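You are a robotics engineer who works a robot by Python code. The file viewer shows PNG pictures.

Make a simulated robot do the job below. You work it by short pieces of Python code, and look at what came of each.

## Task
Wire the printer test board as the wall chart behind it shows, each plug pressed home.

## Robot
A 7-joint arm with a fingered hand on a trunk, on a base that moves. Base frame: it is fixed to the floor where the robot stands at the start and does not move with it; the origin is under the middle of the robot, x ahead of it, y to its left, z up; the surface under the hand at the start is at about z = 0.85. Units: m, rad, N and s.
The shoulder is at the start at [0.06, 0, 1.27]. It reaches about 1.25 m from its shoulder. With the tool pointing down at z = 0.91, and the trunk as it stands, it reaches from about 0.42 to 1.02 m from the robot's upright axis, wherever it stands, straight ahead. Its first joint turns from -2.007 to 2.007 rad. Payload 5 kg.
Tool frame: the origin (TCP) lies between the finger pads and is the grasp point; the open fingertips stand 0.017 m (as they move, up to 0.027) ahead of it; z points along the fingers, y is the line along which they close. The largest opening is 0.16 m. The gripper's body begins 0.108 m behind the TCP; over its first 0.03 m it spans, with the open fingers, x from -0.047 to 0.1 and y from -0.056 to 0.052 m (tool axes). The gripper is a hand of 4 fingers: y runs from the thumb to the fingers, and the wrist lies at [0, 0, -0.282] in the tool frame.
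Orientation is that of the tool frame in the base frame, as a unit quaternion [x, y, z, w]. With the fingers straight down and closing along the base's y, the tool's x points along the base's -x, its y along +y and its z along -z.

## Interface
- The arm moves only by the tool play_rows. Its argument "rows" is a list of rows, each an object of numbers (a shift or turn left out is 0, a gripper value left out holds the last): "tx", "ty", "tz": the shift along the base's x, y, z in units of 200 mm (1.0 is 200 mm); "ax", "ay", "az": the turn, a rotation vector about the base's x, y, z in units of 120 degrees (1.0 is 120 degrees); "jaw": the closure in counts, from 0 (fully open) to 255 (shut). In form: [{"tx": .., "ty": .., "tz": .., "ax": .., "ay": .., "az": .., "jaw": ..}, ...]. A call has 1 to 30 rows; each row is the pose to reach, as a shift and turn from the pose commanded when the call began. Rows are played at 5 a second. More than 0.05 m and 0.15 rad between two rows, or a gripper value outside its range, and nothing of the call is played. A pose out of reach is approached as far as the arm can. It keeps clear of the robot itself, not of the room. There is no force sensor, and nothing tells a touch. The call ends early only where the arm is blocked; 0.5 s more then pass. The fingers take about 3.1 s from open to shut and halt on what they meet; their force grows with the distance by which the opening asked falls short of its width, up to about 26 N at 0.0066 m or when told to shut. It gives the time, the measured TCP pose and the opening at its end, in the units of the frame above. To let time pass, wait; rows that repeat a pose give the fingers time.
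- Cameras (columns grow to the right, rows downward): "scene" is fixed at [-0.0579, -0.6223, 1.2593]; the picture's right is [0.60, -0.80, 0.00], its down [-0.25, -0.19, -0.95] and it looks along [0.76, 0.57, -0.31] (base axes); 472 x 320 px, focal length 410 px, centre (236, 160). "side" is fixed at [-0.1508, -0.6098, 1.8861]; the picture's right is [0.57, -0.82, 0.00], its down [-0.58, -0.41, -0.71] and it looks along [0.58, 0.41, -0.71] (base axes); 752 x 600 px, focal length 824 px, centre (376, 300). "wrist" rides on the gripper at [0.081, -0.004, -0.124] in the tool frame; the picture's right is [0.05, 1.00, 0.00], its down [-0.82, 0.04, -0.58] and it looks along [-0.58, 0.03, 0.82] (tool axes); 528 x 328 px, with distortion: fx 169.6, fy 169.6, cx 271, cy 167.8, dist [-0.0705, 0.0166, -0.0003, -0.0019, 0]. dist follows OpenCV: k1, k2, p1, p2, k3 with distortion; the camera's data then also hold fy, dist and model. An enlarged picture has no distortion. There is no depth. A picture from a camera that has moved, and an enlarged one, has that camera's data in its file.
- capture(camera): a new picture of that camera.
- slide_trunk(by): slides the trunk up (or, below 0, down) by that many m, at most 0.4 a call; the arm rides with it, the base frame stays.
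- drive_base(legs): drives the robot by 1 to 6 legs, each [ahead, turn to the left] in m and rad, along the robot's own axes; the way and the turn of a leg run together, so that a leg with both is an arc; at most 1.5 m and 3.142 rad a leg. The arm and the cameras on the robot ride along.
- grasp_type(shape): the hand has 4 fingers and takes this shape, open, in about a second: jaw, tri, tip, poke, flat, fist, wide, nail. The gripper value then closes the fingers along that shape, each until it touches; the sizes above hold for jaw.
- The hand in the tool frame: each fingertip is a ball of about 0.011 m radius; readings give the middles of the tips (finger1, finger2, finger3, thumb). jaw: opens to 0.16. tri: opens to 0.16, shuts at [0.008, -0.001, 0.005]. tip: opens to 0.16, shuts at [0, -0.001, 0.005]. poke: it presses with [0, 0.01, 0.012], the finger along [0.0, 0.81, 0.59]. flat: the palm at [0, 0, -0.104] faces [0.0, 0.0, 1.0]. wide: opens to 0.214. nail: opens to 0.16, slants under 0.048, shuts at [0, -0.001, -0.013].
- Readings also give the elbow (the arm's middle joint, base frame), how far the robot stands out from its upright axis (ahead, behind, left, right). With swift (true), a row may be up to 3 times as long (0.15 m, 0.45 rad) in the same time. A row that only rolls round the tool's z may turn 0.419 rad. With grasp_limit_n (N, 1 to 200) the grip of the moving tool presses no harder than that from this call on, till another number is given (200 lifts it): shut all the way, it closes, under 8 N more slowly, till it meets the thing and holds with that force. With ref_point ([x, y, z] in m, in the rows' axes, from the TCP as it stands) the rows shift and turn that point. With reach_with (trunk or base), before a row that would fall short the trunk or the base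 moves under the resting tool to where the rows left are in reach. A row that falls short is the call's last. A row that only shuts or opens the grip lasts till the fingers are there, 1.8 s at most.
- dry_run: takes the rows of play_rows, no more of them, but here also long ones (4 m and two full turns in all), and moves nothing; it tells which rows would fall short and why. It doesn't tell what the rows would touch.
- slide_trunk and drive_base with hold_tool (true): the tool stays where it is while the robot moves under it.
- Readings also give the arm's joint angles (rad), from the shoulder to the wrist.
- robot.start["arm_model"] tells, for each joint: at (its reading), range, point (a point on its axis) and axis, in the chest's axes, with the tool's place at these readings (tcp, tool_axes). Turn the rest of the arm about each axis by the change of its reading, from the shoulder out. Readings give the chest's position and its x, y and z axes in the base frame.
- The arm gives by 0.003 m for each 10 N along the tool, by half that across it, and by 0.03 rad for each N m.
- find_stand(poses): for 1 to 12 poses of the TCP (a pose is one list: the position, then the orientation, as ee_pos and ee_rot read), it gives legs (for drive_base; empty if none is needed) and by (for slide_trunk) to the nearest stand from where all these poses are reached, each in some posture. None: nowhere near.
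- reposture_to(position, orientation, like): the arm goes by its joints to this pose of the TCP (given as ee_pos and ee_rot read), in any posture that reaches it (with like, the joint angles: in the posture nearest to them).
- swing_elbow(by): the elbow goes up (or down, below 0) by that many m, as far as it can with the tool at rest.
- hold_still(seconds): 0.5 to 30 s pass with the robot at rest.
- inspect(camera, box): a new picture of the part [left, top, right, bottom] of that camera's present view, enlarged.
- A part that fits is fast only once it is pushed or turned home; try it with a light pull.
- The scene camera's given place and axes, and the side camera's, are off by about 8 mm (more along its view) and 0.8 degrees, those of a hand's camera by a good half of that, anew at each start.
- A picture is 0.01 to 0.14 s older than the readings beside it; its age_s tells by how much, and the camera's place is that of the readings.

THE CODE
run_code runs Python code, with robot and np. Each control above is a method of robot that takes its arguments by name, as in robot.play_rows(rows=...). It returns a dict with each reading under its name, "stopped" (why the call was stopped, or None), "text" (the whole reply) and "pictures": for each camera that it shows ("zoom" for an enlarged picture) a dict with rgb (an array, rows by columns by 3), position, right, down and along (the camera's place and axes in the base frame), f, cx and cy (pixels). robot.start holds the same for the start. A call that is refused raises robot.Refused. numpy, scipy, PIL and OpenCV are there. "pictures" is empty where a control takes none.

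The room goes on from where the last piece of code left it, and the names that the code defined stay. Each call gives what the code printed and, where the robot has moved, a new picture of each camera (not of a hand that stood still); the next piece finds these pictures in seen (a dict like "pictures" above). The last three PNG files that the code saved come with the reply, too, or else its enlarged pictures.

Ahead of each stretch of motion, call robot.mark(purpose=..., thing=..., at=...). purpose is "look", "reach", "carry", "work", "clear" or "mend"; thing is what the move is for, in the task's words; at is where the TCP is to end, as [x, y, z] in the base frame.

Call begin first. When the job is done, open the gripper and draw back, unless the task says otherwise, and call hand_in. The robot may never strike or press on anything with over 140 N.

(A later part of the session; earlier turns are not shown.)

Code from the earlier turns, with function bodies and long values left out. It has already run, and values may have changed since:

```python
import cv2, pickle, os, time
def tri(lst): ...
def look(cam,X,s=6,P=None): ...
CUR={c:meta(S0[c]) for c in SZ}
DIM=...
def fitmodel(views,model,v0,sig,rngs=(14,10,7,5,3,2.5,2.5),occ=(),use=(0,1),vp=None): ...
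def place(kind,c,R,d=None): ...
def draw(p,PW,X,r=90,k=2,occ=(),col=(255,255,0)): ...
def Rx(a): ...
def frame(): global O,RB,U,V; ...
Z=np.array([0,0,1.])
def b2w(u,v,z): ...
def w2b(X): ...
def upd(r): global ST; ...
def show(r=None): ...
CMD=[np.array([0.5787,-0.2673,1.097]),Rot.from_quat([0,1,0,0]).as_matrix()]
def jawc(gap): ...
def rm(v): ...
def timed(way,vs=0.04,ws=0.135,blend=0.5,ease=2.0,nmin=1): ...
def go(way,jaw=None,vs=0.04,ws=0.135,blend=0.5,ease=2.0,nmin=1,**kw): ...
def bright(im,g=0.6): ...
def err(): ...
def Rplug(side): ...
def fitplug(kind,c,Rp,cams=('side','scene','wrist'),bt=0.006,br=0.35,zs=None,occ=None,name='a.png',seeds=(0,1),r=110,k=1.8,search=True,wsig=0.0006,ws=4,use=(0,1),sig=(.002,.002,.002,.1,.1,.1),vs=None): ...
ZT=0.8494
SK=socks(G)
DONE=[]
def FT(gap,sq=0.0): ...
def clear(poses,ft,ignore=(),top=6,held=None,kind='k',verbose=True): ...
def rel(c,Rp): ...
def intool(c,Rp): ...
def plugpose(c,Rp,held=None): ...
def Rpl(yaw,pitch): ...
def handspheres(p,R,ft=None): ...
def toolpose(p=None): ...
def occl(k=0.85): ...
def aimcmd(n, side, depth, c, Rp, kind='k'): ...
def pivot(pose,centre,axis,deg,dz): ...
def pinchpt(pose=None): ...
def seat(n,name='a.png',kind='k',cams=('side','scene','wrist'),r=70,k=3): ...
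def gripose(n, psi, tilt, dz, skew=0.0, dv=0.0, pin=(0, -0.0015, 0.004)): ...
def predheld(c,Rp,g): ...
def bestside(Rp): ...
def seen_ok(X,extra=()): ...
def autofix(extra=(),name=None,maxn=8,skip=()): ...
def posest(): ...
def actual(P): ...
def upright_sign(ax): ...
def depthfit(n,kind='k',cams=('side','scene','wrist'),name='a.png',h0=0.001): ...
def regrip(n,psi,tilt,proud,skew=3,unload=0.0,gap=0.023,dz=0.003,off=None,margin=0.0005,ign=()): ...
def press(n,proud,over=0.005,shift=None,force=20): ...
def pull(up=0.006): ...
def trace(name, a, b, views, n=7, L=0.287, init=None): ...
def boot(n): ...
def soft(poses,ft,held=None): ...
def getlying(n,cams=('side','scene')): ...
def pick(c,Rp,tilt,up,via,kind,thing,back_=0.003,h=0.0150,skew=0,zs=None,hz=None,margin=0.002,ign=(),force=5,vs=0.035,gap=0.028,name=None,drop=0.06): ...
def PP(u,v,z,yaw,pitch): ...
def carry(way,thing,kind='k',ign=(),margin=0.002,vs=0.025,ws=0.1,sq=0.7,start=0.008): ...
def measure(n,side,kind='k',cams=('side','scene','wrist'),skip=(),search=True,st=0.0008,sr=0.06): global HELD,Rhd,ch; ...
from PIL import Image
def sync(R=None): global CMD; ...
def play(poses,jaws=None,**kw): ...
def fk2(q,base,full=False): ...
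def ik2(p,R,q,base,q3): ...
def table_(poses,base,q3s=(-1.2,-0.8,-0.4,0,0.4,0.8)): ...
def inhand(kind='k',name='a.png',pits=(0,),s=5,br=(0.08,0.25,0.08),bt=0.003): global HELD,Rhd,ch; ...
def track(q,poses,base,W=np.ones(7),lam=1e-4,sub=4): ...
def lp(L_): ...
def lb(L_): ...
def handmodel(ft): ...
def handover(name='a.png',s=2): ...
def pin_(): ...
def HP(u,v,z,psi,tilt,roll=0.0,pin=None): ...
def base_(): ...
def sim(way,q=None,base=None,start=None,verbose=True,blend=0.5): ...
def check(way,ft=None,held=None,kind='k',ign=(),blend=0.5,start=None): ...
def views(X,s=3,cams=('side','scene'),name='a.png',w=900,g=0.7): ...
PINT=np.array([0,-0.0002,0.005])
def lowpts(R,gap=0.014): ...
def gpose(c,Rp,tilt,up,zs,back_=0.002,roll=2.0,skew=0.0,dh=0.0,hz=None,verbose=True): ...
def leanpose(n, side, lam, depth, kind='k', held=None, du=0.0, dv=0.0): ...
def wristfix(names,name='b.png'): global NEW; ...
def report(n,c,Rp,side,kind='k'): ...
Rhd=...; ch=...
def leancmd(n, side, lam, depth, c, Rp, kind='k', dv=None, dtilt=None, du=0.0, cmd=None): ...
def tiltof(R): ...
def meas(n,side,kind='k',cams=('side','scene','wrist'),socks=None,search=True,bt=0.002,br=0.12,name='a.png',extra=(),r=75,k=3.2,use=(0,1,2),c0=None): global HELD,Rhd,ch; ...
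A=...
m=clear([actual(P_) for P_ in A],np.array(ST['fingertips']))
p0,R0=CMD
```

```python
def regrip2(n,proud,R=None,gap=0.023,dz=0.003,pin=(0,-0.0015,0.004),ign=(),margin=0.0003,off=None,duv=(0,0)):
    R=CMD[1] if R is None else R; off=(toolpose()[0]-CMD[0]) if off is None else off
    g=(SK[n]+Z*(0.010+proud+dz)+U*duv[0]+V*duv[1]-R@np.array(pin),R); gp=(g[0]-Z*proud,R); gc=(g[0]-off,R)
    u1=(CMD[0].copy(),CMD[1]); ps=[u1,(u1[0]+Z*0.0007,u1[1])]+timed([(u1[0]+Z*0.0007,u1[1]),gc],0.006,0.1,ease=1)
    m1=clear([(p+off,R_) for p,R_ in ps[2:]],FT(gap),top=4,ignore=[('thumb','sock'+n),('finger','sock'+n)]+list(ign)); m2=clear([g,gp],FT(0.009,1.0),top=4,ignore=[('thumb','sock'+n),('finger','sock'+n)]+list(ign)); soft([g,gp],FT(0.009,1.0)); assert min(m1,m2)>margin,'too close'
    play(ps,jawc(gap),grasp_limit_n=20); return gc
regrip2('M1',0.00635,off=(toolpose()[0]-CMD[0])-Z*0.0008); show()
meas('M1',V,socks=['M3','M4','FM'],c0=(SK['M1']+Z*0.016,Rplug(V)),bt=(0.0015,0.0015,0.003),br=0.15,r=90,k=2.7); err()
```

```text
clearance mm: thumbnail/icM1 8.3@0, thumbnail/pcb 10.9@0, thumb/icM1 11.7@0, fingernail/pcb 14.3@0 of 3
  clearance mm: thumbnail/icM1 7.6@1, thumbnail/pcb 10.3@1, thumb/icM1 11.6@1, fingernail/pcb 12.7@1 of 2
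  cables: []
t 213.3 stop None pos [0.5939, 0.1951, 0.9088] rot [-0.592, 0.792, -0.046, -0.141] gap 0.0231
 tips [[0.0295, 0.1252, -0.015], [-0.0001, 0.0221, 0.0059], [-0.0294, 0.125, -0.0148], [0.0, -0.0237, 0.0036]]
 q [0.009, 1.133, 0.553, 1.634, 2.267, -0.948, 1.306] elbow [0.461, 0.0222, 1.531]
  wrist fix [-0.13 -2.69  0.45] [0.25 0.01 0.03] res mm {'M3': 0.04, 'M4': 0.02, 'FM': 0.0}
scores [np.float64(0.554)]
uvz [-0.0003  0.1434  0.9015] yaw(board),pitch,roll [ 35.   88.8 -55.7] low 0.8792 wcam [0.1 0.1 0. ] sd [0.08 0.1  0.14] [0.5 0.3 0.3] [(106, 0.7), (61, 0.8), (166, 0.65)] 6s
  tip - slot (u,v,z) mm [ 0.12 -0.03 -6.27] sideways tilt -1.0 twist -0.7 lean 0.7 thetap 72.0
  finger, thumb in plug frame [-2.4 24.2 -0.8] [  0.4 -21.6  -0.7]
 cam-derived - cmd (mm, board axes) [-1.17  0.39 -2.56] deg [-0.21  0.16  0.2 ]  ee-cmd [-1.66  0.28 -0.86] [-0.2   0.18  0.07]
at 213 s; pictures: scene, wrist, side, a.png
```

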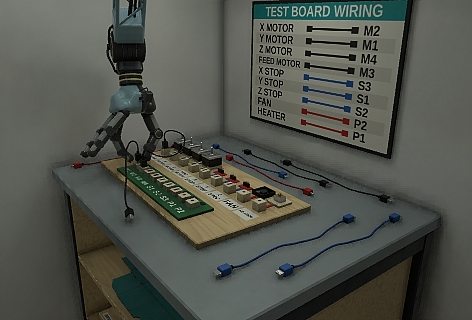

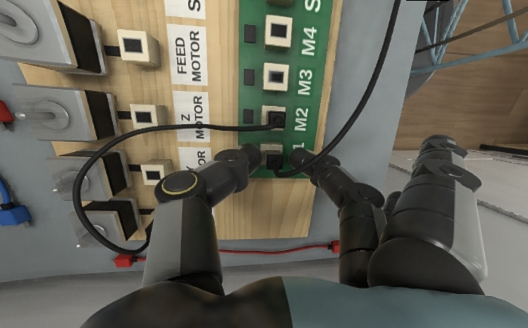

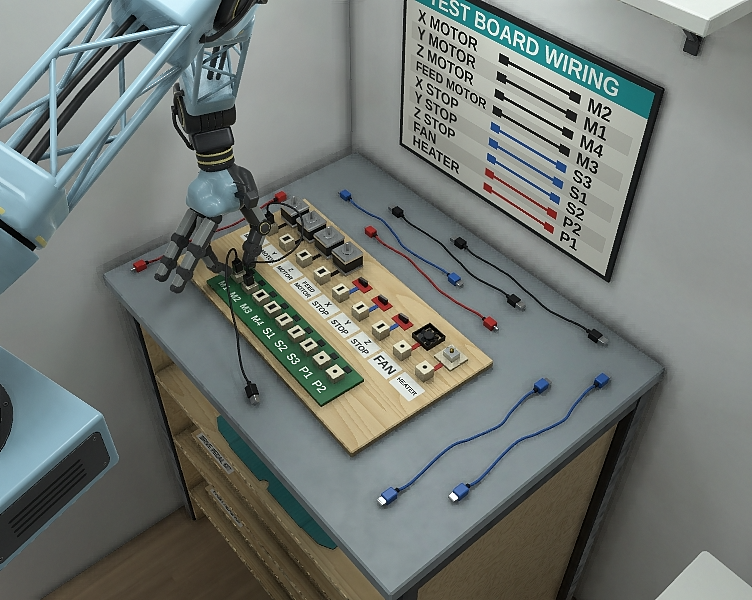

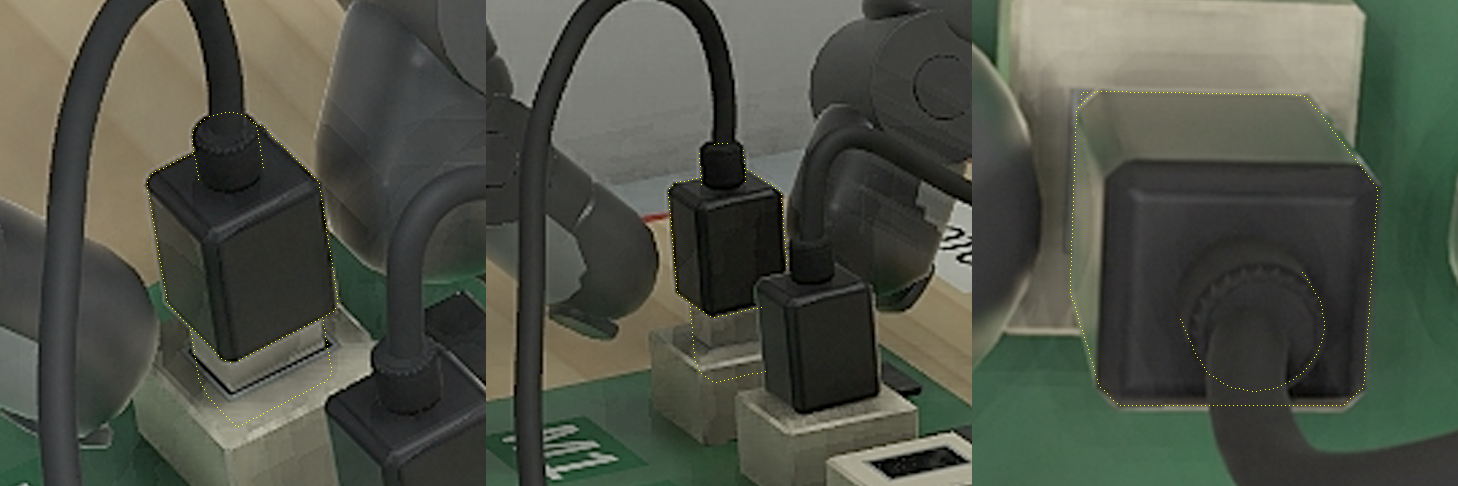

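```python
press('M1',0.0059,shift=Z*0.0022+V*0.0007); show()
pr=depthfit('M1'); err()
```

```text
t 216.8 stop None pos [0.5959, 0.1952, 0.9045] rot [-0.592, 0.792, -0.048, -0.142] gap 0.0149
 tips [[0.0308, 0.095, 0.0048], [-0.0001, 0.0138, 0.0052], [-0.0301, 0.0947, 0.0043], [0.0004, -0.0176, 0.0033]]
 q [0.003, 1.141, 0.552, 1.625, 2.264, -0.949, 1.307] elbow [0.4633, 0.0221, 1.5256]
  M1 proud 0.9 mm (sd 0.2), off [-0.5  1.2] [-0.9 -4.1  1.2] [(38, 0.18), (32, 0.5), (104, 0.5)]
 cam-derived - cmd (mm, board axes) [-1.17  1.35  3.22] deg [-0.24  0.1   0.21]  ee-cmd [0.22 0.27 3.54] [-0.43  0.06  0.09]
at 217 s; pictures: scene, wrist, side, a.png
```

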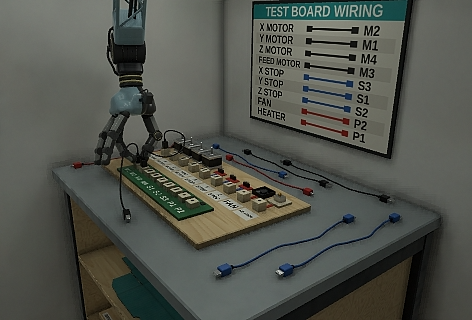

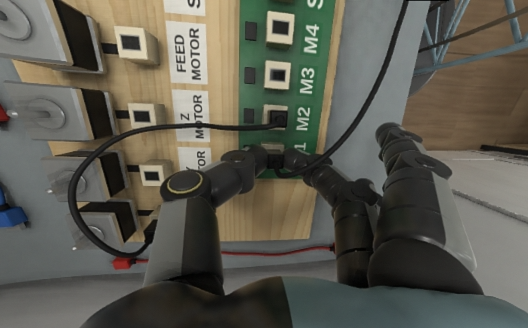

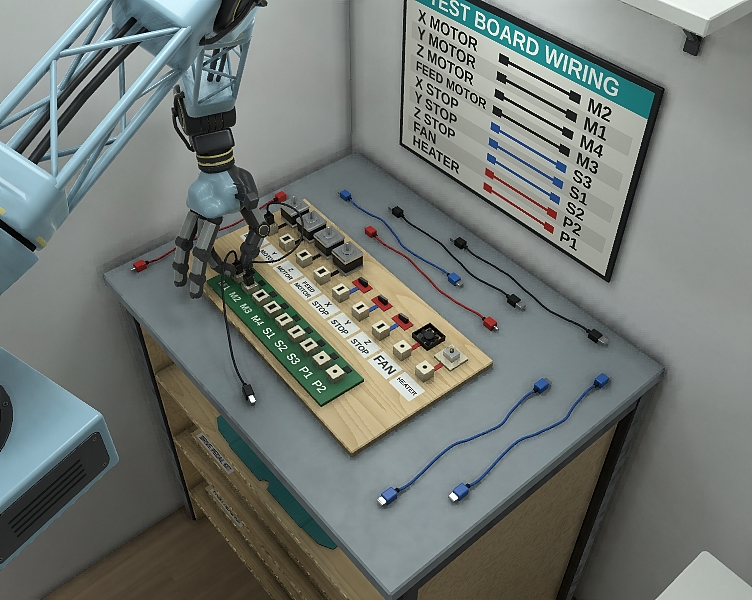

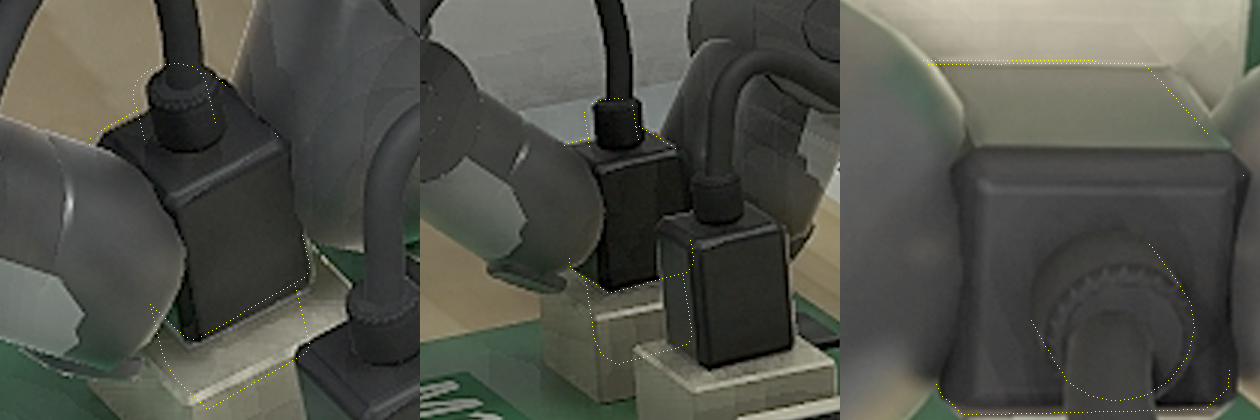

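```python
def proud(n,kind='k',cams=('side','scene'),name='a.png',hand=True,extra=()):
    occ=(occl(0.95) if hand else [])+list(extra); Rp=Rplug(V); vs=[look(cm,SK[n]+Z*0.012,6) for cm in cams]; res=[]
    for v_ in vs: v_['_occ']=None
    for h0 in (0.0,0.002,0.004,0.006):
        c=SK[n]+Z*(0.010+h0); m=lambda w:place(kind,c+RB@w[:3],rm(RB@w[3:6])@Rp)
        w,sd,inl=fitmodel(vs,m,np.zeros(6),[.0003,.0003,.002,.015,.015,.02 if kind!='r' else .5],(4,3,2.5,2.5),occ=occ,use=(0,2)); res.append((sum(a*b for a,b in inl),h0,w,inl))
    s,h0,w,inl=max(res,key=lambda x:x[0]); c=SK[n]+Z*(0.010+h0)
    print('  %s proud %.1f mm'%(n,(w[2]+h0)*1e3),'off',(w[:2]*1e3).round(1),np.degrees(w[3:]).round(1),inl,'all',[(round((r_[1]+r_[2][2])*1e3,1),int(r_[0])) for r_ in res])
    if name:
        PW=place(kind,c+RB@w[:3],rm(RB@w[3:6])@Rp); Image.fromarray(np.hstack([bright(draw(p,[PW[0],PW[0],PW[2]],c,70,4,occ),0.65) for p in vs])).save(name)
    return w[2]+h0
proud('M1',name=None); proud('M2',name=None); proud('XM',name=None)
robot.mark(purpose='work',thing='light pull on the M1 plug',at=(CMD[0]+Z*0.007).tolist())
pull(0.0075); show(); err(); proud('M1')
```

```text
M1 proud 1.0 mm off [-0.3  0.2] [-0.4 -0.8  0.2] [(39, 0.87), (33, 0.76)] all [(np.float64(1.0), 59), (np.float64(1.0), 59), (np.float64(4.3), 15), (np.float64(4.5), 17)]
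  M2 proud -0.1 mm off [-0.5  0.1] [-0.4 -0.9  0.1] [(77, 0.9), (54, 0.87)] all [(np.float64(-0.1), 113), (np.float64(-0.1), 116), (np.float64(3.6), 52), (np.float64(6.2), 43)]
  XM proud 0.2 mm off [-0.2  0. ] [-0.3 -0.7  0.5] [(51, 0.98), (44, 1.0)] all [(np.float64(0.2), 93), (np.float64(0.2), 93), (np.float64(3.5), 48), (np.float64(4.6), 42)]
t 218.2 stop None pos [0.5963, 0.1955, 0.907] rot [-0.593, 0.791, -0.047, -0.141] gap 0.0146
 tips [[0.0294, 0.1071, -0.0007], [0.0004, 0.0161, 0.0065], [-0.0304, 0.1057, -0.0007], [0.0007, -0.0194, 0.0036]]
 q [0.007, 1.136, 0.555, 1.628, 2.267, -0.951, 1.306] elbow [0.4628, 0.0201, 1.5251]
 cam-derived - cmd (mm, board axes) [-0.07  2.35 -1.57] deg [-0.12  0.16  0.22]  ee-cmd [ 0.51  0.67 -1.46] [-0.26  0.11  0.24]
  M1 proud 0.9 mm off [-0.5  0.2] [-0.4 -0.9  0. ] [(59, 0.59), (43, 0.74)] all [(np.float64(0.9), 66), (np.float64(0.9), 66), (np.float64(2.1), 36), (np.float64(7.3), 17)]
at 218 s; pictures: scene, wrist, side, a.png
```

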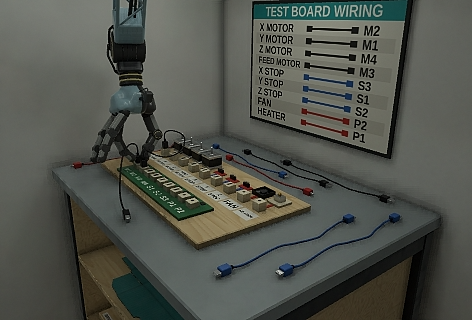

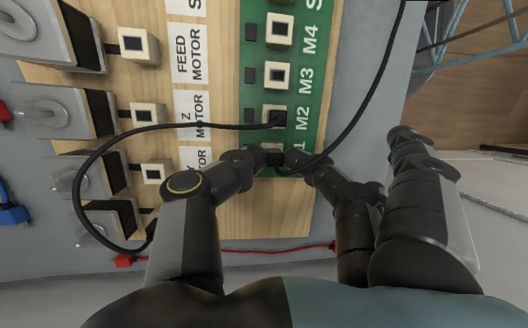

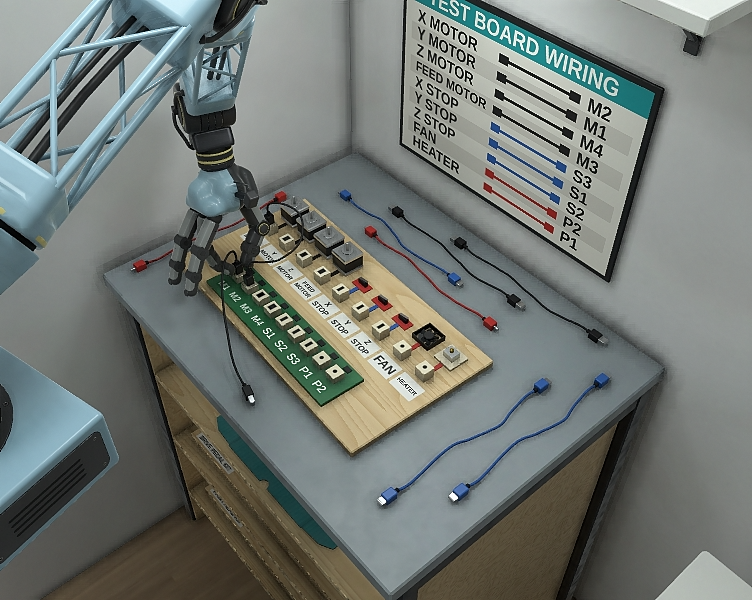

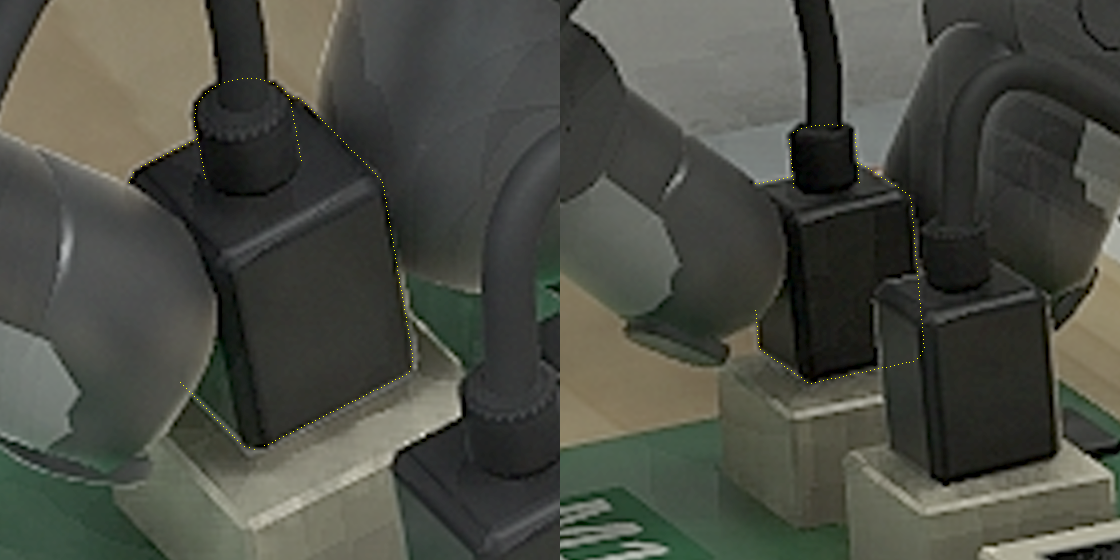

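```python
robot.mark(purpose='work',thing='black plug home in M1',at=(CMD[0]-Z*0.007).tolist())
p0,R0=CMD; play([(p0-Z*0.0003,R0),(p0-Z*0.002,R0),(p0-Z*0.0045,R0),(p0-Z*0.0068,R0),(p0-Z*0.0075,R0)],255,grasp_limit_n=22); show(); err(); proud('M1')
```

```text
t 219.3 stop None pos [0.5968, 0.1944, 0.9043] rot [-0.593, 0.791, -0.047, -0.141] gap 0.0126
 tips [[0.0303, 0.0966, 0.0042], [0.0006, 0.0148, 0.0044], [-0.0299, 0.0959, 0.0034], [-0.0002, -0.0168, 0.0031]]
 q [0.005, 1.143, 0.552, 1.623, 2.264, -0.951, 1.306] elbow [0.4662, 0.0218, 1.5215]
 cam-derived - cmd (mm, board axes) [0.96 1.75 2.6 ] deg [-0.26  0.09  0.14]  ee-cmd [ 1.32 -0.23  3.34] [-0.26  0.11  0.24]
  M1 proud -0.0 mm off [-0.2  0.1] [-0.4 -0.5  0.1] [(51, 0.75), (41, 0.63)] all [(np.float64(-0.0), 64), (np.float64(0.0), 64), (np.float64(3.1), 25), (np.float64(5.0), 21)]
at 219 s; pictures: scene, wrist, side, a.png
```

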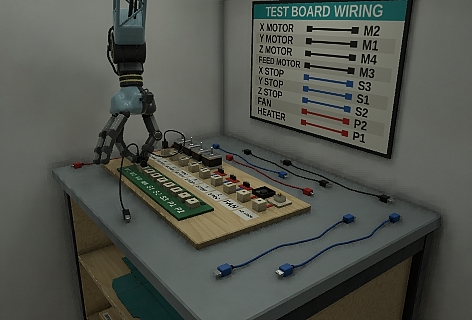

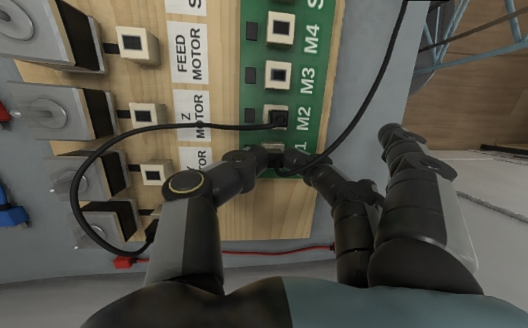

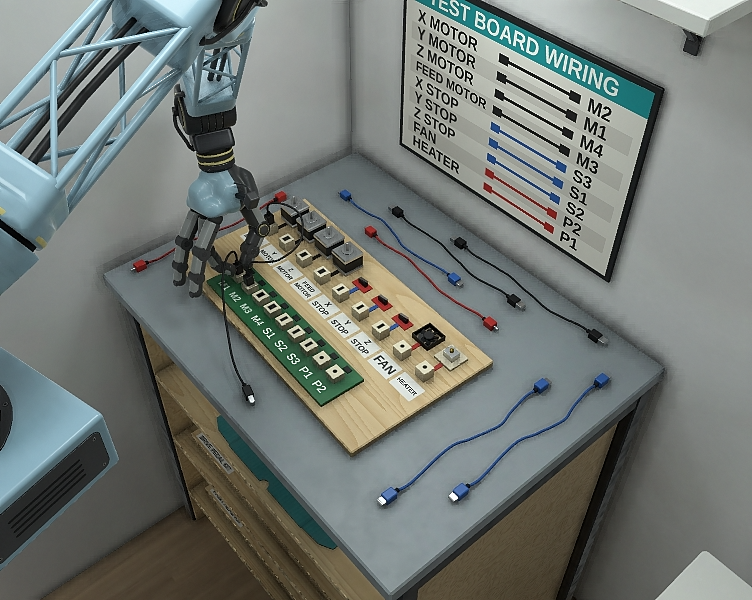

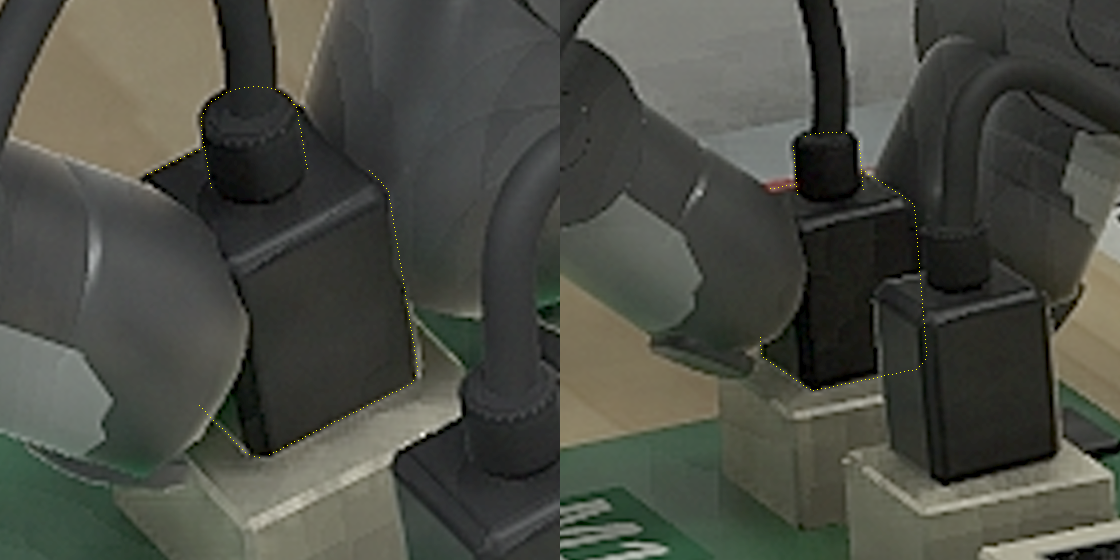

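```python
robot.mark(purpose='work',thing='light pull on the M1 plug',at=(CMD[0]+Z*0.007).tolist())
pull(0.0075); proud('M1',name=None); DONE.append('M1')
Ps=dict(CUR['side'],cam='side'); Pc=dict(CUR['scene'],cam='scene')
Xg,e=tri([(Ps,np.array([248.0,392.0])),(Pc,np.array([126.0,213.5]))]); print(w2b(Xg),e)
views(Xg+Z*0.02+V*0.05,4,w=800)
```

```text
M1 proud -0.4 mm off [-0.1 -0.1] [-0.1 -0.1  0.1] [(46, 0.72), (37, 0.68)] all [(np.float64(-0.4), 58), (np.float64(-0.3), 58), (np.float64(-0.1), 54), (np.float64(7.2), 8)]
[-0.1218 -0.078   0.8623] [0.0003377740415295466, 0.0003377740415296718]
at 221 s; pictures: scene, wrist, side, a.png
```

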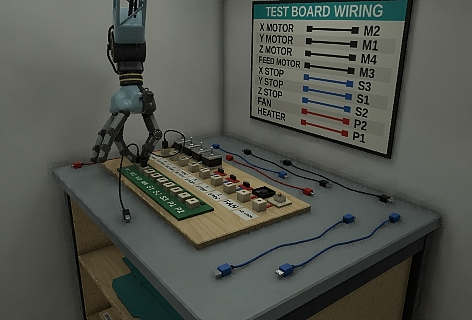

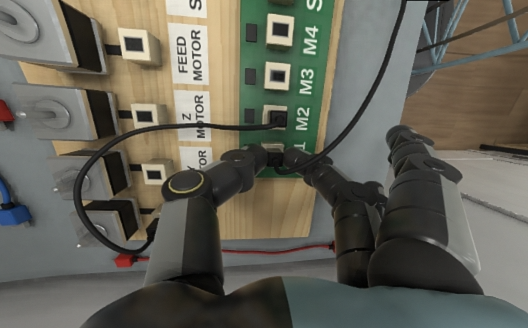

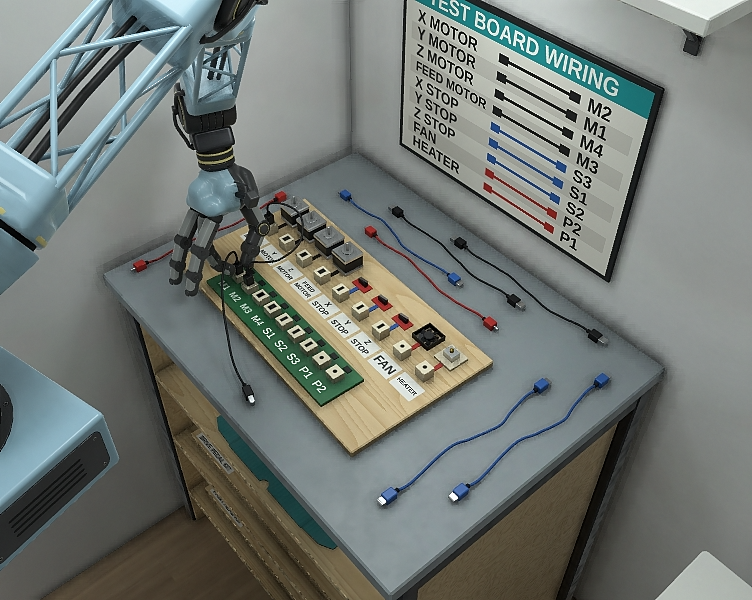

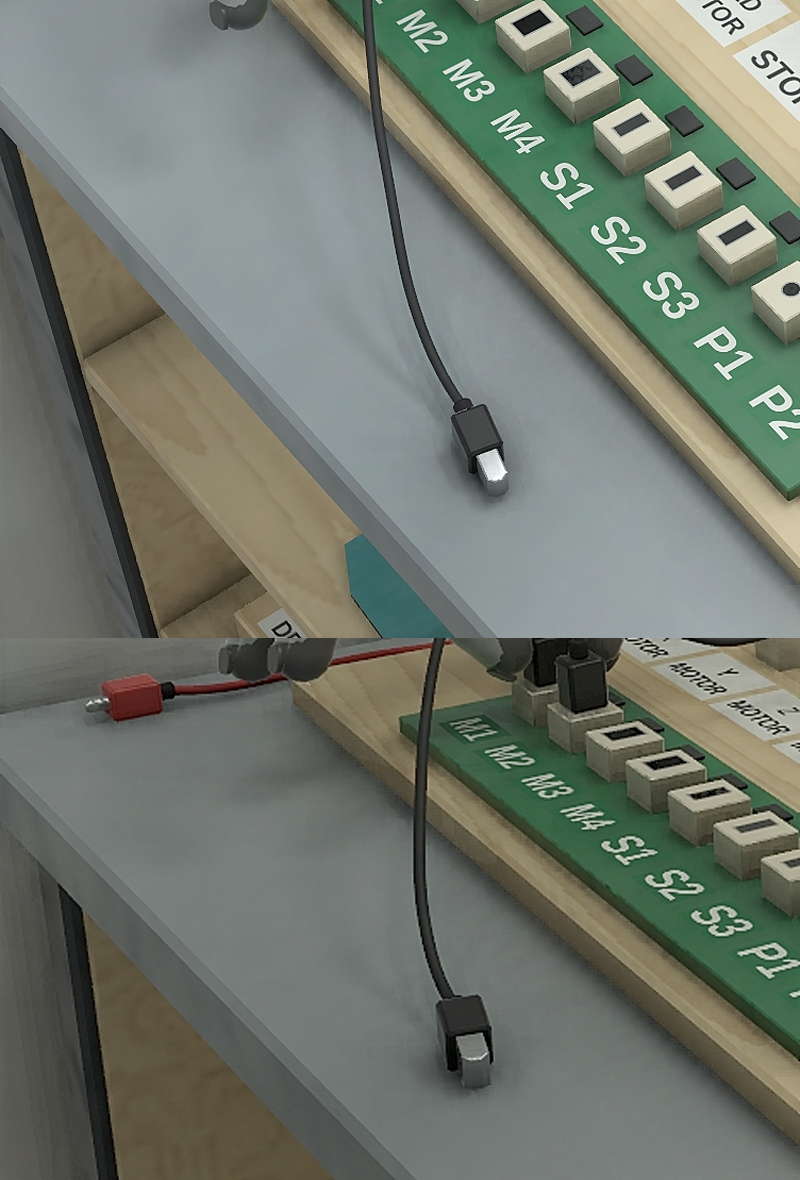

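```python
cK,RK=fitplug('k',Xg-Z*0.002,Rpl(255,10)@Rx(np.pi/2),cams=('side','scene'),bt=0.004,br=0.35,zs=ZT,occ=[],r=80,k=4,seeds=(0,1),name='b.png')
Za=look('side',b2w(0,0.09,0.9),2.6); Zb=look('scene',b2w(0,0.09,0.9),2.6)
def gridimg(p,k=1.5,g=0.7,step=50):
    im=cv2.resize(bright(p['rgb'],g),None,fx=k,fy=k,interpolation=cv2.INTER_CUBIC).copy()
    for x in range(0,p['rgb'].shape[1],step): cv2.line(im,(int(x*k),0),(int(x*k),8),(255,0,0),1); cv2.putText(im,str(x),(int(x*k)+2,20),0,0.4,(255,0,0),1)
    for y in range(step,p['rgb'].shape[0],step): cv2.line(im,(0,int(y*k)),(8,int(y*k)),(255,0,0),1); cv2.putText(im,str(y),(10,int(y*k)+4),0,0.4,(255,0,0),1)
    return im
Image.fromarray(np.vstack([gridimg(Za,1128/752),gridimg(Zb,1128/472)])).save('a.png')
```

```text
scores [np.float64(0.604), np.float64(0.594)]
uvz [-0.1204 -0.0761  0.8583] yaw(board),pitch,roll [-103.3    9.5   92.2] low 0.8489 wcam [0. 0. 0.] sd [0.24 0.29 0.35] [0.7 0.4 1.1] [(108, 0.6), (75, 0.75)] 8s
at 221 s; pictures: b.png, a.png
```

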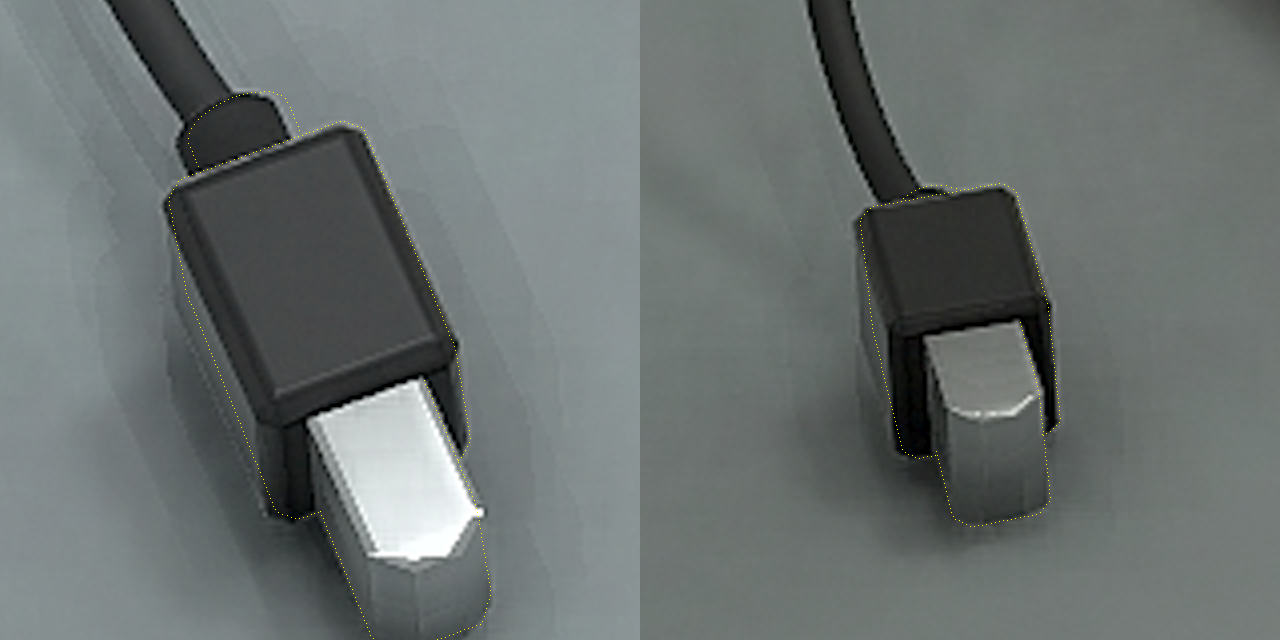

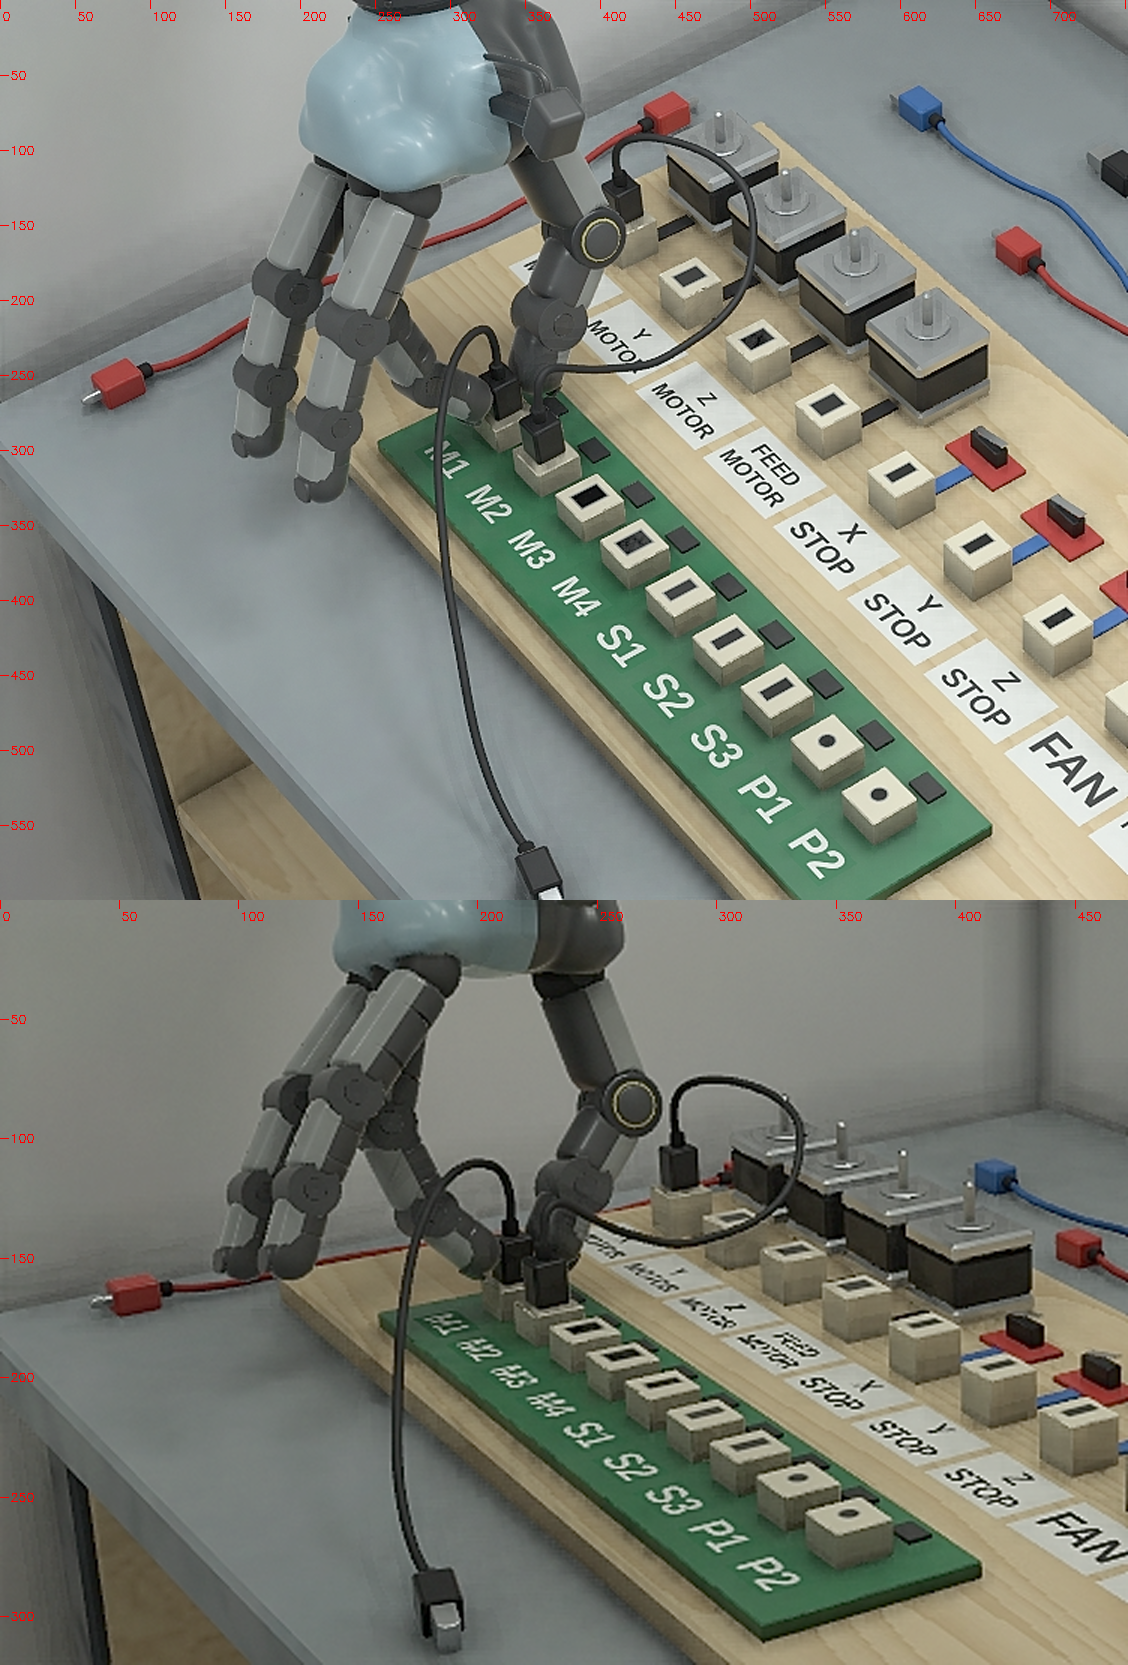

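```python
def disp(a,b): return [(Za,np.array(a,float)/1.5),(Zb,(np.array(b,float)-[0,900])/(1128/472))]
C2=trace('K2',boot('M1'),(cK-RK[:,0]*0.016,-RK[:,0]),disp([(497,365),(492,335),(478,326),(455,345),(442,400),(440,500),(448,600),(468,710),(495,795),(527,845)],[(511,1222),(509,1185),(490,1165),(465,1165),(430,1205),(405,1290),(397,1400),(398,1480),(408,1540),(422,1572)]))
for tilt in (45,50,55,60):
    g=gpose(cK,RK,tilt,True,ZT,roll=0,back_=0.001); clear([g],FT(0.028),ignore=[('thumb','table'),('finger','table')]); soft([g],FT(0.028))
```

```text
K2 cost 20
[[-0.    -0.006 -0.023 -0.042 -0.058 -0.074 -0.087 -0.098 -0.108 -0.114]
 [ 0.144  0.141  0.131  0.113  0.089  0.065  0.04   0.016 -0.009 -0.037]
 [ 0.912  0.936  0.943  0.939  0.931  0.92   0.903  0.884  0.867  0.861]]
  pinch 14.5 mm over surface, 5.6 over plug axis; lowest {'finger': np.float64(-0.0), 'thumb': np.float64(0.0), 'idle': np.float64(-4.4)} thetap 55
  clearance mm: thumbDIP/board 7.6@0, thumbmid/board 11.4@0, thumb/board 11.9@0, thumbDIP/pcb 13.2@0, thumbmid/pcb 14.4@0, thumbPIP/pcb 15.7@0 of 1
  cables: []
  pinch 14.2 mm over surface, 5.2 over plug axis; lowest {'finger': np.float64(0.2), 'thumb': np.float64(0.0), 'idle': np.float64(-7.7)} thetap 60
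  clearance mm: thumbDIP/board 5.3@0, thumbmid/board 9.8@0, thumb/board 10.4@0, thumbmid/pcb 11.6@0, thumbPIP/pcb 11.8@0, thumbDIP/pcb 12.9@0 of 1
  cables: ['K2 palm -0@0']
  pinch 13.7 mm over surface, 4.7 over plug axis; lowest {'finger': np.float64(0.4), 'thumb': np.float64(-0.0), 'idle': np.float64(-11.1)} thetap 65
  clearance mm: thumbDIP/board 3.0@0, thumbmid/board 7.2@0, thumbPIP/pcb 7.7@0, thumbmid/pcb 8.7@0, thumb/board 8.9@0, thumbprox/pcb 12.6@0 of 1
  cables: ['K2 palm -11@0']
  pinch 13.1 mm over surface, 4.1 over plug axis; lowest {'finger': np.float64(0.5), 'thumb': np.float64(0.0), 'idle': np.float64(-14.4)} thetap 70
  clearance mm: thumbDIP/board 1.7@0, thumbPIP/pcb 3.4@0, thumbmid/board 4.5@0, thumbmid/pcb 5.3@0, thumb/board 7.5@0, thumbprox/pcb 7.8@0 of 1
  cables: ['K2 palm -18@0']
at 221 s; pictures: none, as the robot has not moved
```

```python
g=gpose(cK,RK,48,True,ZT,roll=0,back_=0.002); H=predheld(cK,RK,g)
def standpose(n,a,lam,depth,H,kind='k',side_tilt=0.0,dtilt=None):
    # plug upright in socket n, leaning lam with its tongue pointing toward a (horizontal); roll chosen to match the grip
    a=np.array(a,float); ax=np.cross(Z,a); top=H[1].T@np.array([0,0,-1.0]); top[0]=0; k=np.argmax(abs(top)); tp=np.zeros(3); tp[k]=np.sign(top[k])
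    M=np.c_[[1,0,0],tp,np.cross([1,0,0],tp)]; Rd=np.c_[-Z,a,np.cross(-Z,a)]@M.T
    Rd=rm(a*np.radians(side_tilt))@rm(-ax*np.radians(lam))@Rd; cd=SK[n]-Z*depth-Rd[:,0]*(0.010+DIM[kind][3]); P_=plugpose(cd,Rd,H)
    if dtilt is not None: pn=P_[0]+P_[1]@PINT; R=rm(ax*np.radians(dtilt-lam0_))@P_[1]; P_=(pn-R@PINT,R)
    return P_,cd,Rd
for lam,stl in [(10,0),(20,0),(20,-6),(25,-6),(20,6)]:
    P_,cd,Rd=standpose('YM',U,lam,0.002,H,side_tilt=stl); print(lam,stl,'tilt %.0f'%tiltof(P_[1]),'y z %.2f'%P_[1][2,1],(Rd.T@RB).round(2)[0]); clear([P_],FT(0.009,0.7)); soft([P_],FT(0.009,0.7))
for t in (0,10,20):
    P_=gripose('YM',0,t,0.009,3); print('regrip',t); clear([P_],FT(0.023)); clear([(P_[0]-Z*0.005,P_[1])],FT(0.009,1),ignore=[('thumb','sockYM'),('finger','sockYM')])
```

```text
pinch 14.3 mm over surface, 5.2 over plug axis; lowest {'finger': np.float64(0.1), 'thumb': np.float64(-0.0), 'idle': np.float64(-6.4)} thetap 58
10 0 tilt -22 y z 0.01 [ 0.17  0.   -0.98]
  clearance mm: idle/motorFM -9.0@0, fingernail/sockYM 7.7@0, thumbDIP/plugXM 8.9@0, idleDIP/motorFM 9.0@0, idle/shaftFM 9.1@0, thumbmid/plugXM 9.6@0 of 1
  cables: ['K1 fingermid -9@0']
20 0 tilt -12 y z 0.01 [ 0.34  0.   -0.94]
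  clearance mm: idle/motorFM -2.0@0, thumbDIP/plugXM 6.9@0, fingernail/sockYM 7.8@0, thumbmid/plugXM 10.1@0, thumb/plugXM 10.6@0, finger/sockYM 11.8@0 of 1
  cables: ['K1 fingermid -8@0']
20 -6 tilt -13 y z 0.12 [ 0.34 -0.1  -0.93]
  clearance mm: thumbDIP/plugXM 2.6@0, thumbmid/plugXM 4.3@0, thumb/plugXM 4.8@0, idle/motorFM 7.6@0, fingernail/sockYM 8.9@0, thumb/sockYM 10.7@0 of 1
  cables: ['K1 thumbmid -9@0']
25 -6 tilt -8 y z 0.12 [ 0.42 -0.09 -0.9 ]
  clearance mm: thumbDIP/plugXM 2.3@0, thumbmid/plugXM 4.2@0, thumb/plugXM 4.7@0, fingernail/sockYM 8.8@0, thumb/sockYM 10.3@0, idle/motorFM 10.8@0 of 1
  cables: ['K1 thumbmid -6@0']
20 6 tilt -12 y z -0.09 [ 0.34  0.1  -0.93]
  clearance mm: idle/motorFM -5.6@0, idleDIP/motorFM 6.2@0, fingernail/sockYM 6.9@0, finger/sockYM 10.7@0, idleDIP/shaftFM 11.4@0, idleDIP/motorZM 11.6@0 of 1
  cables: ['K1 fingermid -7@0']
regrip 0
  clearance mm: thumbmid/plugXM 1.9@0, thumb/plugXM 2.4@0, thumbDIP/plugXM 3.4@0, thumb/sockYM 7.9@0, finger/sockYM 12.7@0, fingernail/sockYM 14.6@0 of 1
  clearance mm: idle/motorFM -1.2@0, thumbmid/plugXM 2.3@0, thumbDIP/plugXM 4.4@0, thumb/plugXM 4.6@0, idle/motorZM 11.5@0, idle/shaftFM 16.1@0 of 1
regrip 10
  clearance mm: thumbmid/plugXM 1.7@0, thumbDIP/plugXM 2.0@0, thumb/plugXM 2.2@0, thumb/sockYM 7.9@0, finger/sockYM 12.7@0, fingernail/sockYM 14.3@0 of 1
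  clearance mm: thumbmid/plugXM 1.9@0, idle/motorFM 3.8@0, thumbDIP/plugXM 4.2@0, thumb/plugXM 4.5@0, idle/motorZM 13.8@0, idle/sockFM 16.3@0 of 1
regrip 20
  clearance mm: thumbmid/plugXM 1.2@0, thumb/plugXM 1.7@0, thumbDIP/plugXM 2.3@0, thumb/sockYM 7.9@0, finger/sockYM 12.7@0, fingernail/sockYM 14.2@0 of 1
  clearance mm: thumbmid/plugXM 1.1@0, thumb/plugXM 4.4@0, thumbDIP/plugXM 5.1@0, idle/motorFM 9.0@0, idle/sockFM 12.5@0, fingerDIP/sockZM 17.0@0 of 1
at 221 s; pictures: none, as the robot has not moved
```

```python
g=gpose(cK,RK,48,True,ZT,roll=0,back_=0.002,dh=0.0003)
p0,R0=CMD
way=[(p0+V*0.016+Z*0.012,R0),(p0+V*0.028+Z*0.05,R0),HP(-0.03,0.13,1.0,-92,22,pin=PINT),HP(-0.105,-0.04,0.96,-100,42,pin=PINT),(g[0]+Z*0.045,g[1]),(g[0]+Z*0.012,g[1])]
m,ok=check(way+[g],FT(0.028),ign=[('thumb','table'),('finger','table'),('thumb','plugM1'),('finger','plugM1'),('thumb','sockM1'),('finger','sockM1')]); assert ok and m>0.003
robot.mark(purpose='clear',thing='M1 plug',at=way[1][0].tolist())
play([(p0,R0)],jawc(0.028),grasp_limit_n=6)
robot.mark(purpose='reach',thing='black lead, plug for Y MOTOR',at=g[0].tolist())
go(way,jawc(0.028),vs=0.028,ws=0.1,ease=2.5); show(); err()
c2,R2=fitplug('k',cK,RK,cams=('side','scene','wrist'),bt=0.003,br=0.15,seeds=(0,),occ=occl(),r=90,k=2.7,wsig=0.001,ws=5,zs=ZT); rel(c2,R2)
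```

```text
pinch 14.6 mm over surface, 5.5 over plug axis; lowest {'finger': np.float64(0.4), 'thumb': np.float64(0.3), 'idle': np.float64(-6.1)} thetap 58
  clearance mm: thumbDIP/board 6.4@68, thumbmid/board 10.6@68, thumb/board 11.1@68, thumbDIP/pcb 12.8@68, thumbmid/pcb 12.8@68, thumbPIP/pcb 13.7@68 of 69
  cables: ['K2 palm 4@68']
  sim end [-0.1   1.2   0.3   1.87  2.23 -1.11  1.71] err 0.0000 margin j5 0.55 maxstep 0.04 elbow Vt 0.14..0.18
  dry 11 rows: every row is in reach
t 226.5 stop None pos [0.4192, 0.0263, 0.8788] rot [-0.451, 0.794, -0.202, -0.355] gap 0.0254
 tips [[0.0297, 0.1246, -0.014], [-0.0003, 0.0231, 0.0075], [-0.0293, 0.1251, -0.0161], [0.0002, -0.0272, 0.0047]]
 q [-0.101, 1.176, 0.307, 1.881, 2.243, -1.121, 1.703] elbow [0.4646, 0.0634, 1.5041]
 cam-derived - cmd (mm, board axes) [-2.18  1.69 -1.19] deg [-0.05  0.07 -0.28]  ee-cmd [ 0.54  2.11 -0.56] [-0.2   0.01 -0.23]
scores [np.float64(0.469)]
uvz [-0.121  -0.0766  0.8585] yaw(board),pitch,roll [-102.     9.6   90.3] low 0.8491 wcam [-1.  -0.  -0.9] sd [0.2  0.23 0.28] [0.4 0.2 0.9] [(108, 0.63), (74, 0.73), (142, 0.73)] 9s
  finger, thumb in plug frame [-4.3 14.1 25.3] [ -5.   15.9 -25. ]
at 226 s; pictures: scene, wrist, side, a.png
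```

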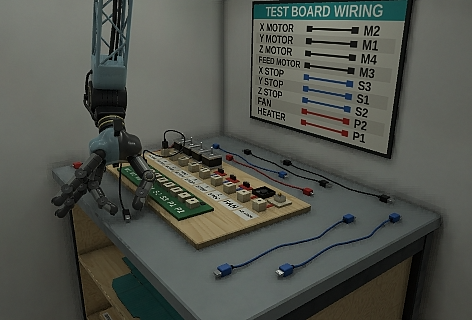

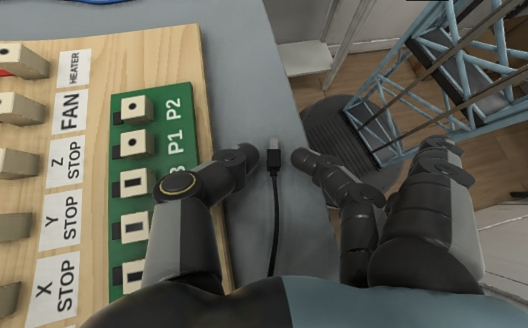

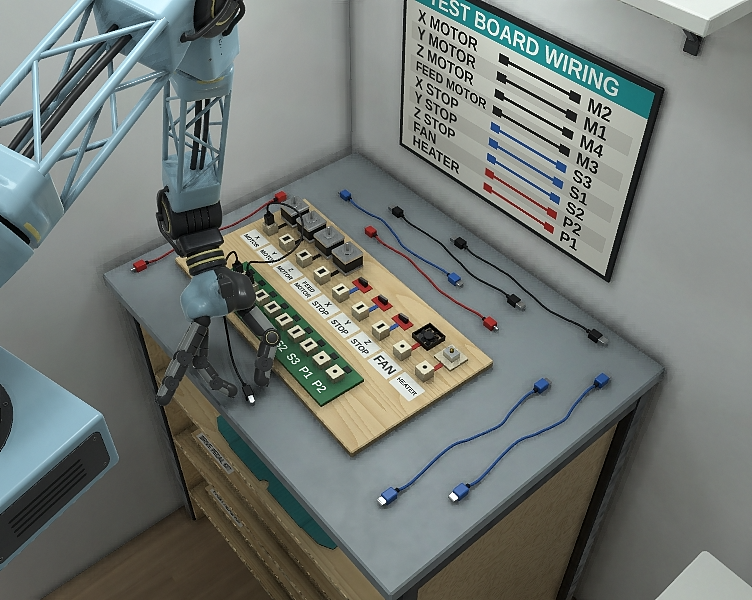

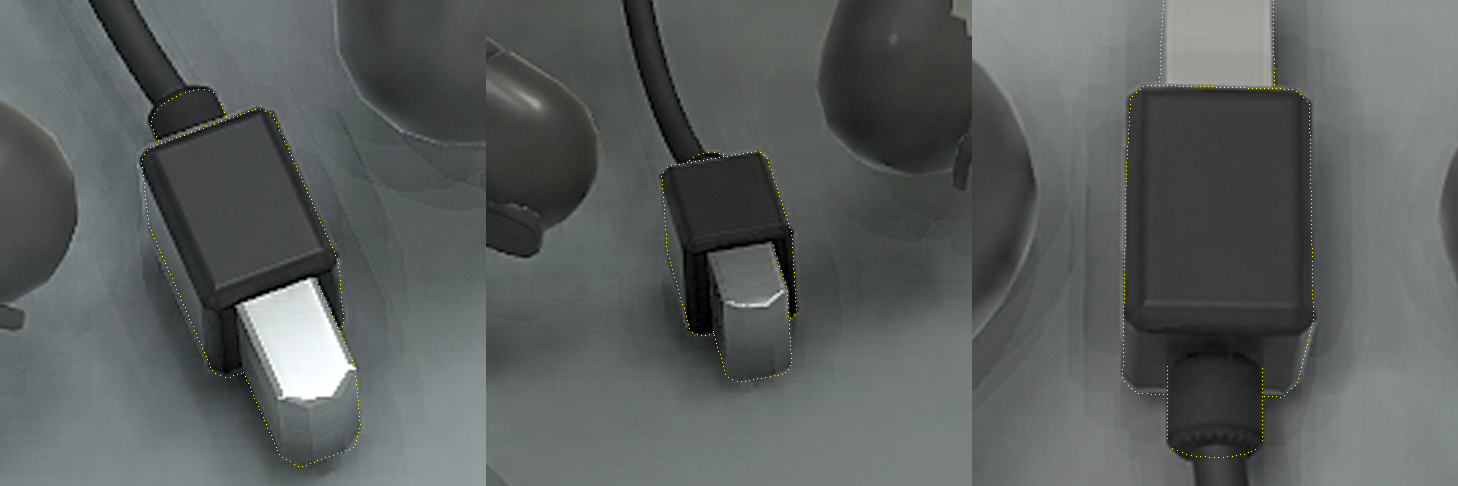

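```python
gc=(g[0]+Z*0.0008-V*0.001,g[1])
play([(gc[0]+Z*0.005,gc[1]),(gc[0]+Z*0.001,gc[1]),gc]); play([gc],255,grasp_limit_n=6); show()
ch,Rhd=fitplug('k',c2,R2,cams=('side','scene','wrist'),bt=0.003,br=0.15,seeds=(0,),occ=occl(),r=90,k=2.7,wsig=0.0007,ws=5); rel(ch,Rhd); HELD=intool(ch,Rhd)
hv,cd,Rd=standpose('YM',U,22,-0.012,HELD,side_tilt=-3); print('tilt',tiltof(hv[1]))
way=[(CMD[0]+Z*0.03+V*0.005,CMD[1]),HP(-0.085,-0.03,0.965,-88,34,pin=PINT),HP(0.0,0.03,1.03,-45,12,pin=PINT),HP(0.085,0.135,1.03,-8,-6,pin=PINT),(hv[0]+Z*0.05,hv[1]),hv]
m,ok=check(way,FT(0.010,0.7),held=HELD,start=(CMD[0]+Z*0.004,CMD[1]))
```

```text
t 229.0 stop None pos [0.4183, 0.0226, 0.8675] rot [-0.451, 0.794, -0.203, -0.354] gap 0.0094
 tips [[0.0297, 0.1102, -0.0028], [-0.0003, 0.0142, 0.0062], [-0.0291, 0.1129, -0.0062], [-0.0002, -0.0189, 0.004]]
 q [-0.105, 1.196, 0.3, 1.869, 2.234, -1.11, 1.709] elbow [0.4703, 0.0614, 1.4941]
scores [np.float64(0.466)]
uvz [-0.1183 -0.0756  0.8583] yaw(board),pitch,roll [-102.2   15.3   89.5] low 0.8470 wcam [-0.1  0.1 -0.3] sd [0.21 0.25 0.3 ] [0.5 0.2 1.2] [(98, 0.44), (67, 0.54), (150, 0.59)] 13s
  finger, thumb in plug frame [-1.9  3.7 15.7] [ -3.2   5.3 -17.4]
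tilt -4.590632948106882
  clearance mm: HELD/table 8.7@0, HELD/sockYM 9.7@88, thumbnail/table 10.9@0, fingernail/table 11.1@0, thumb/table 13.8@0, finger/table 14.3@0 of 89
  cables: ['K1 thumbDIP -2@88']
  sim end [ 0.25  1.28  0.84  1.43  2.11 -1.02 -0.37] err 0.0000 margin j4 0.47 maxstep 0.10 elbow Vt -0.03..0.18
  dry 18 rows: every row is in reach
at 229 s; pictures: scene, wrist, side, a.png
```

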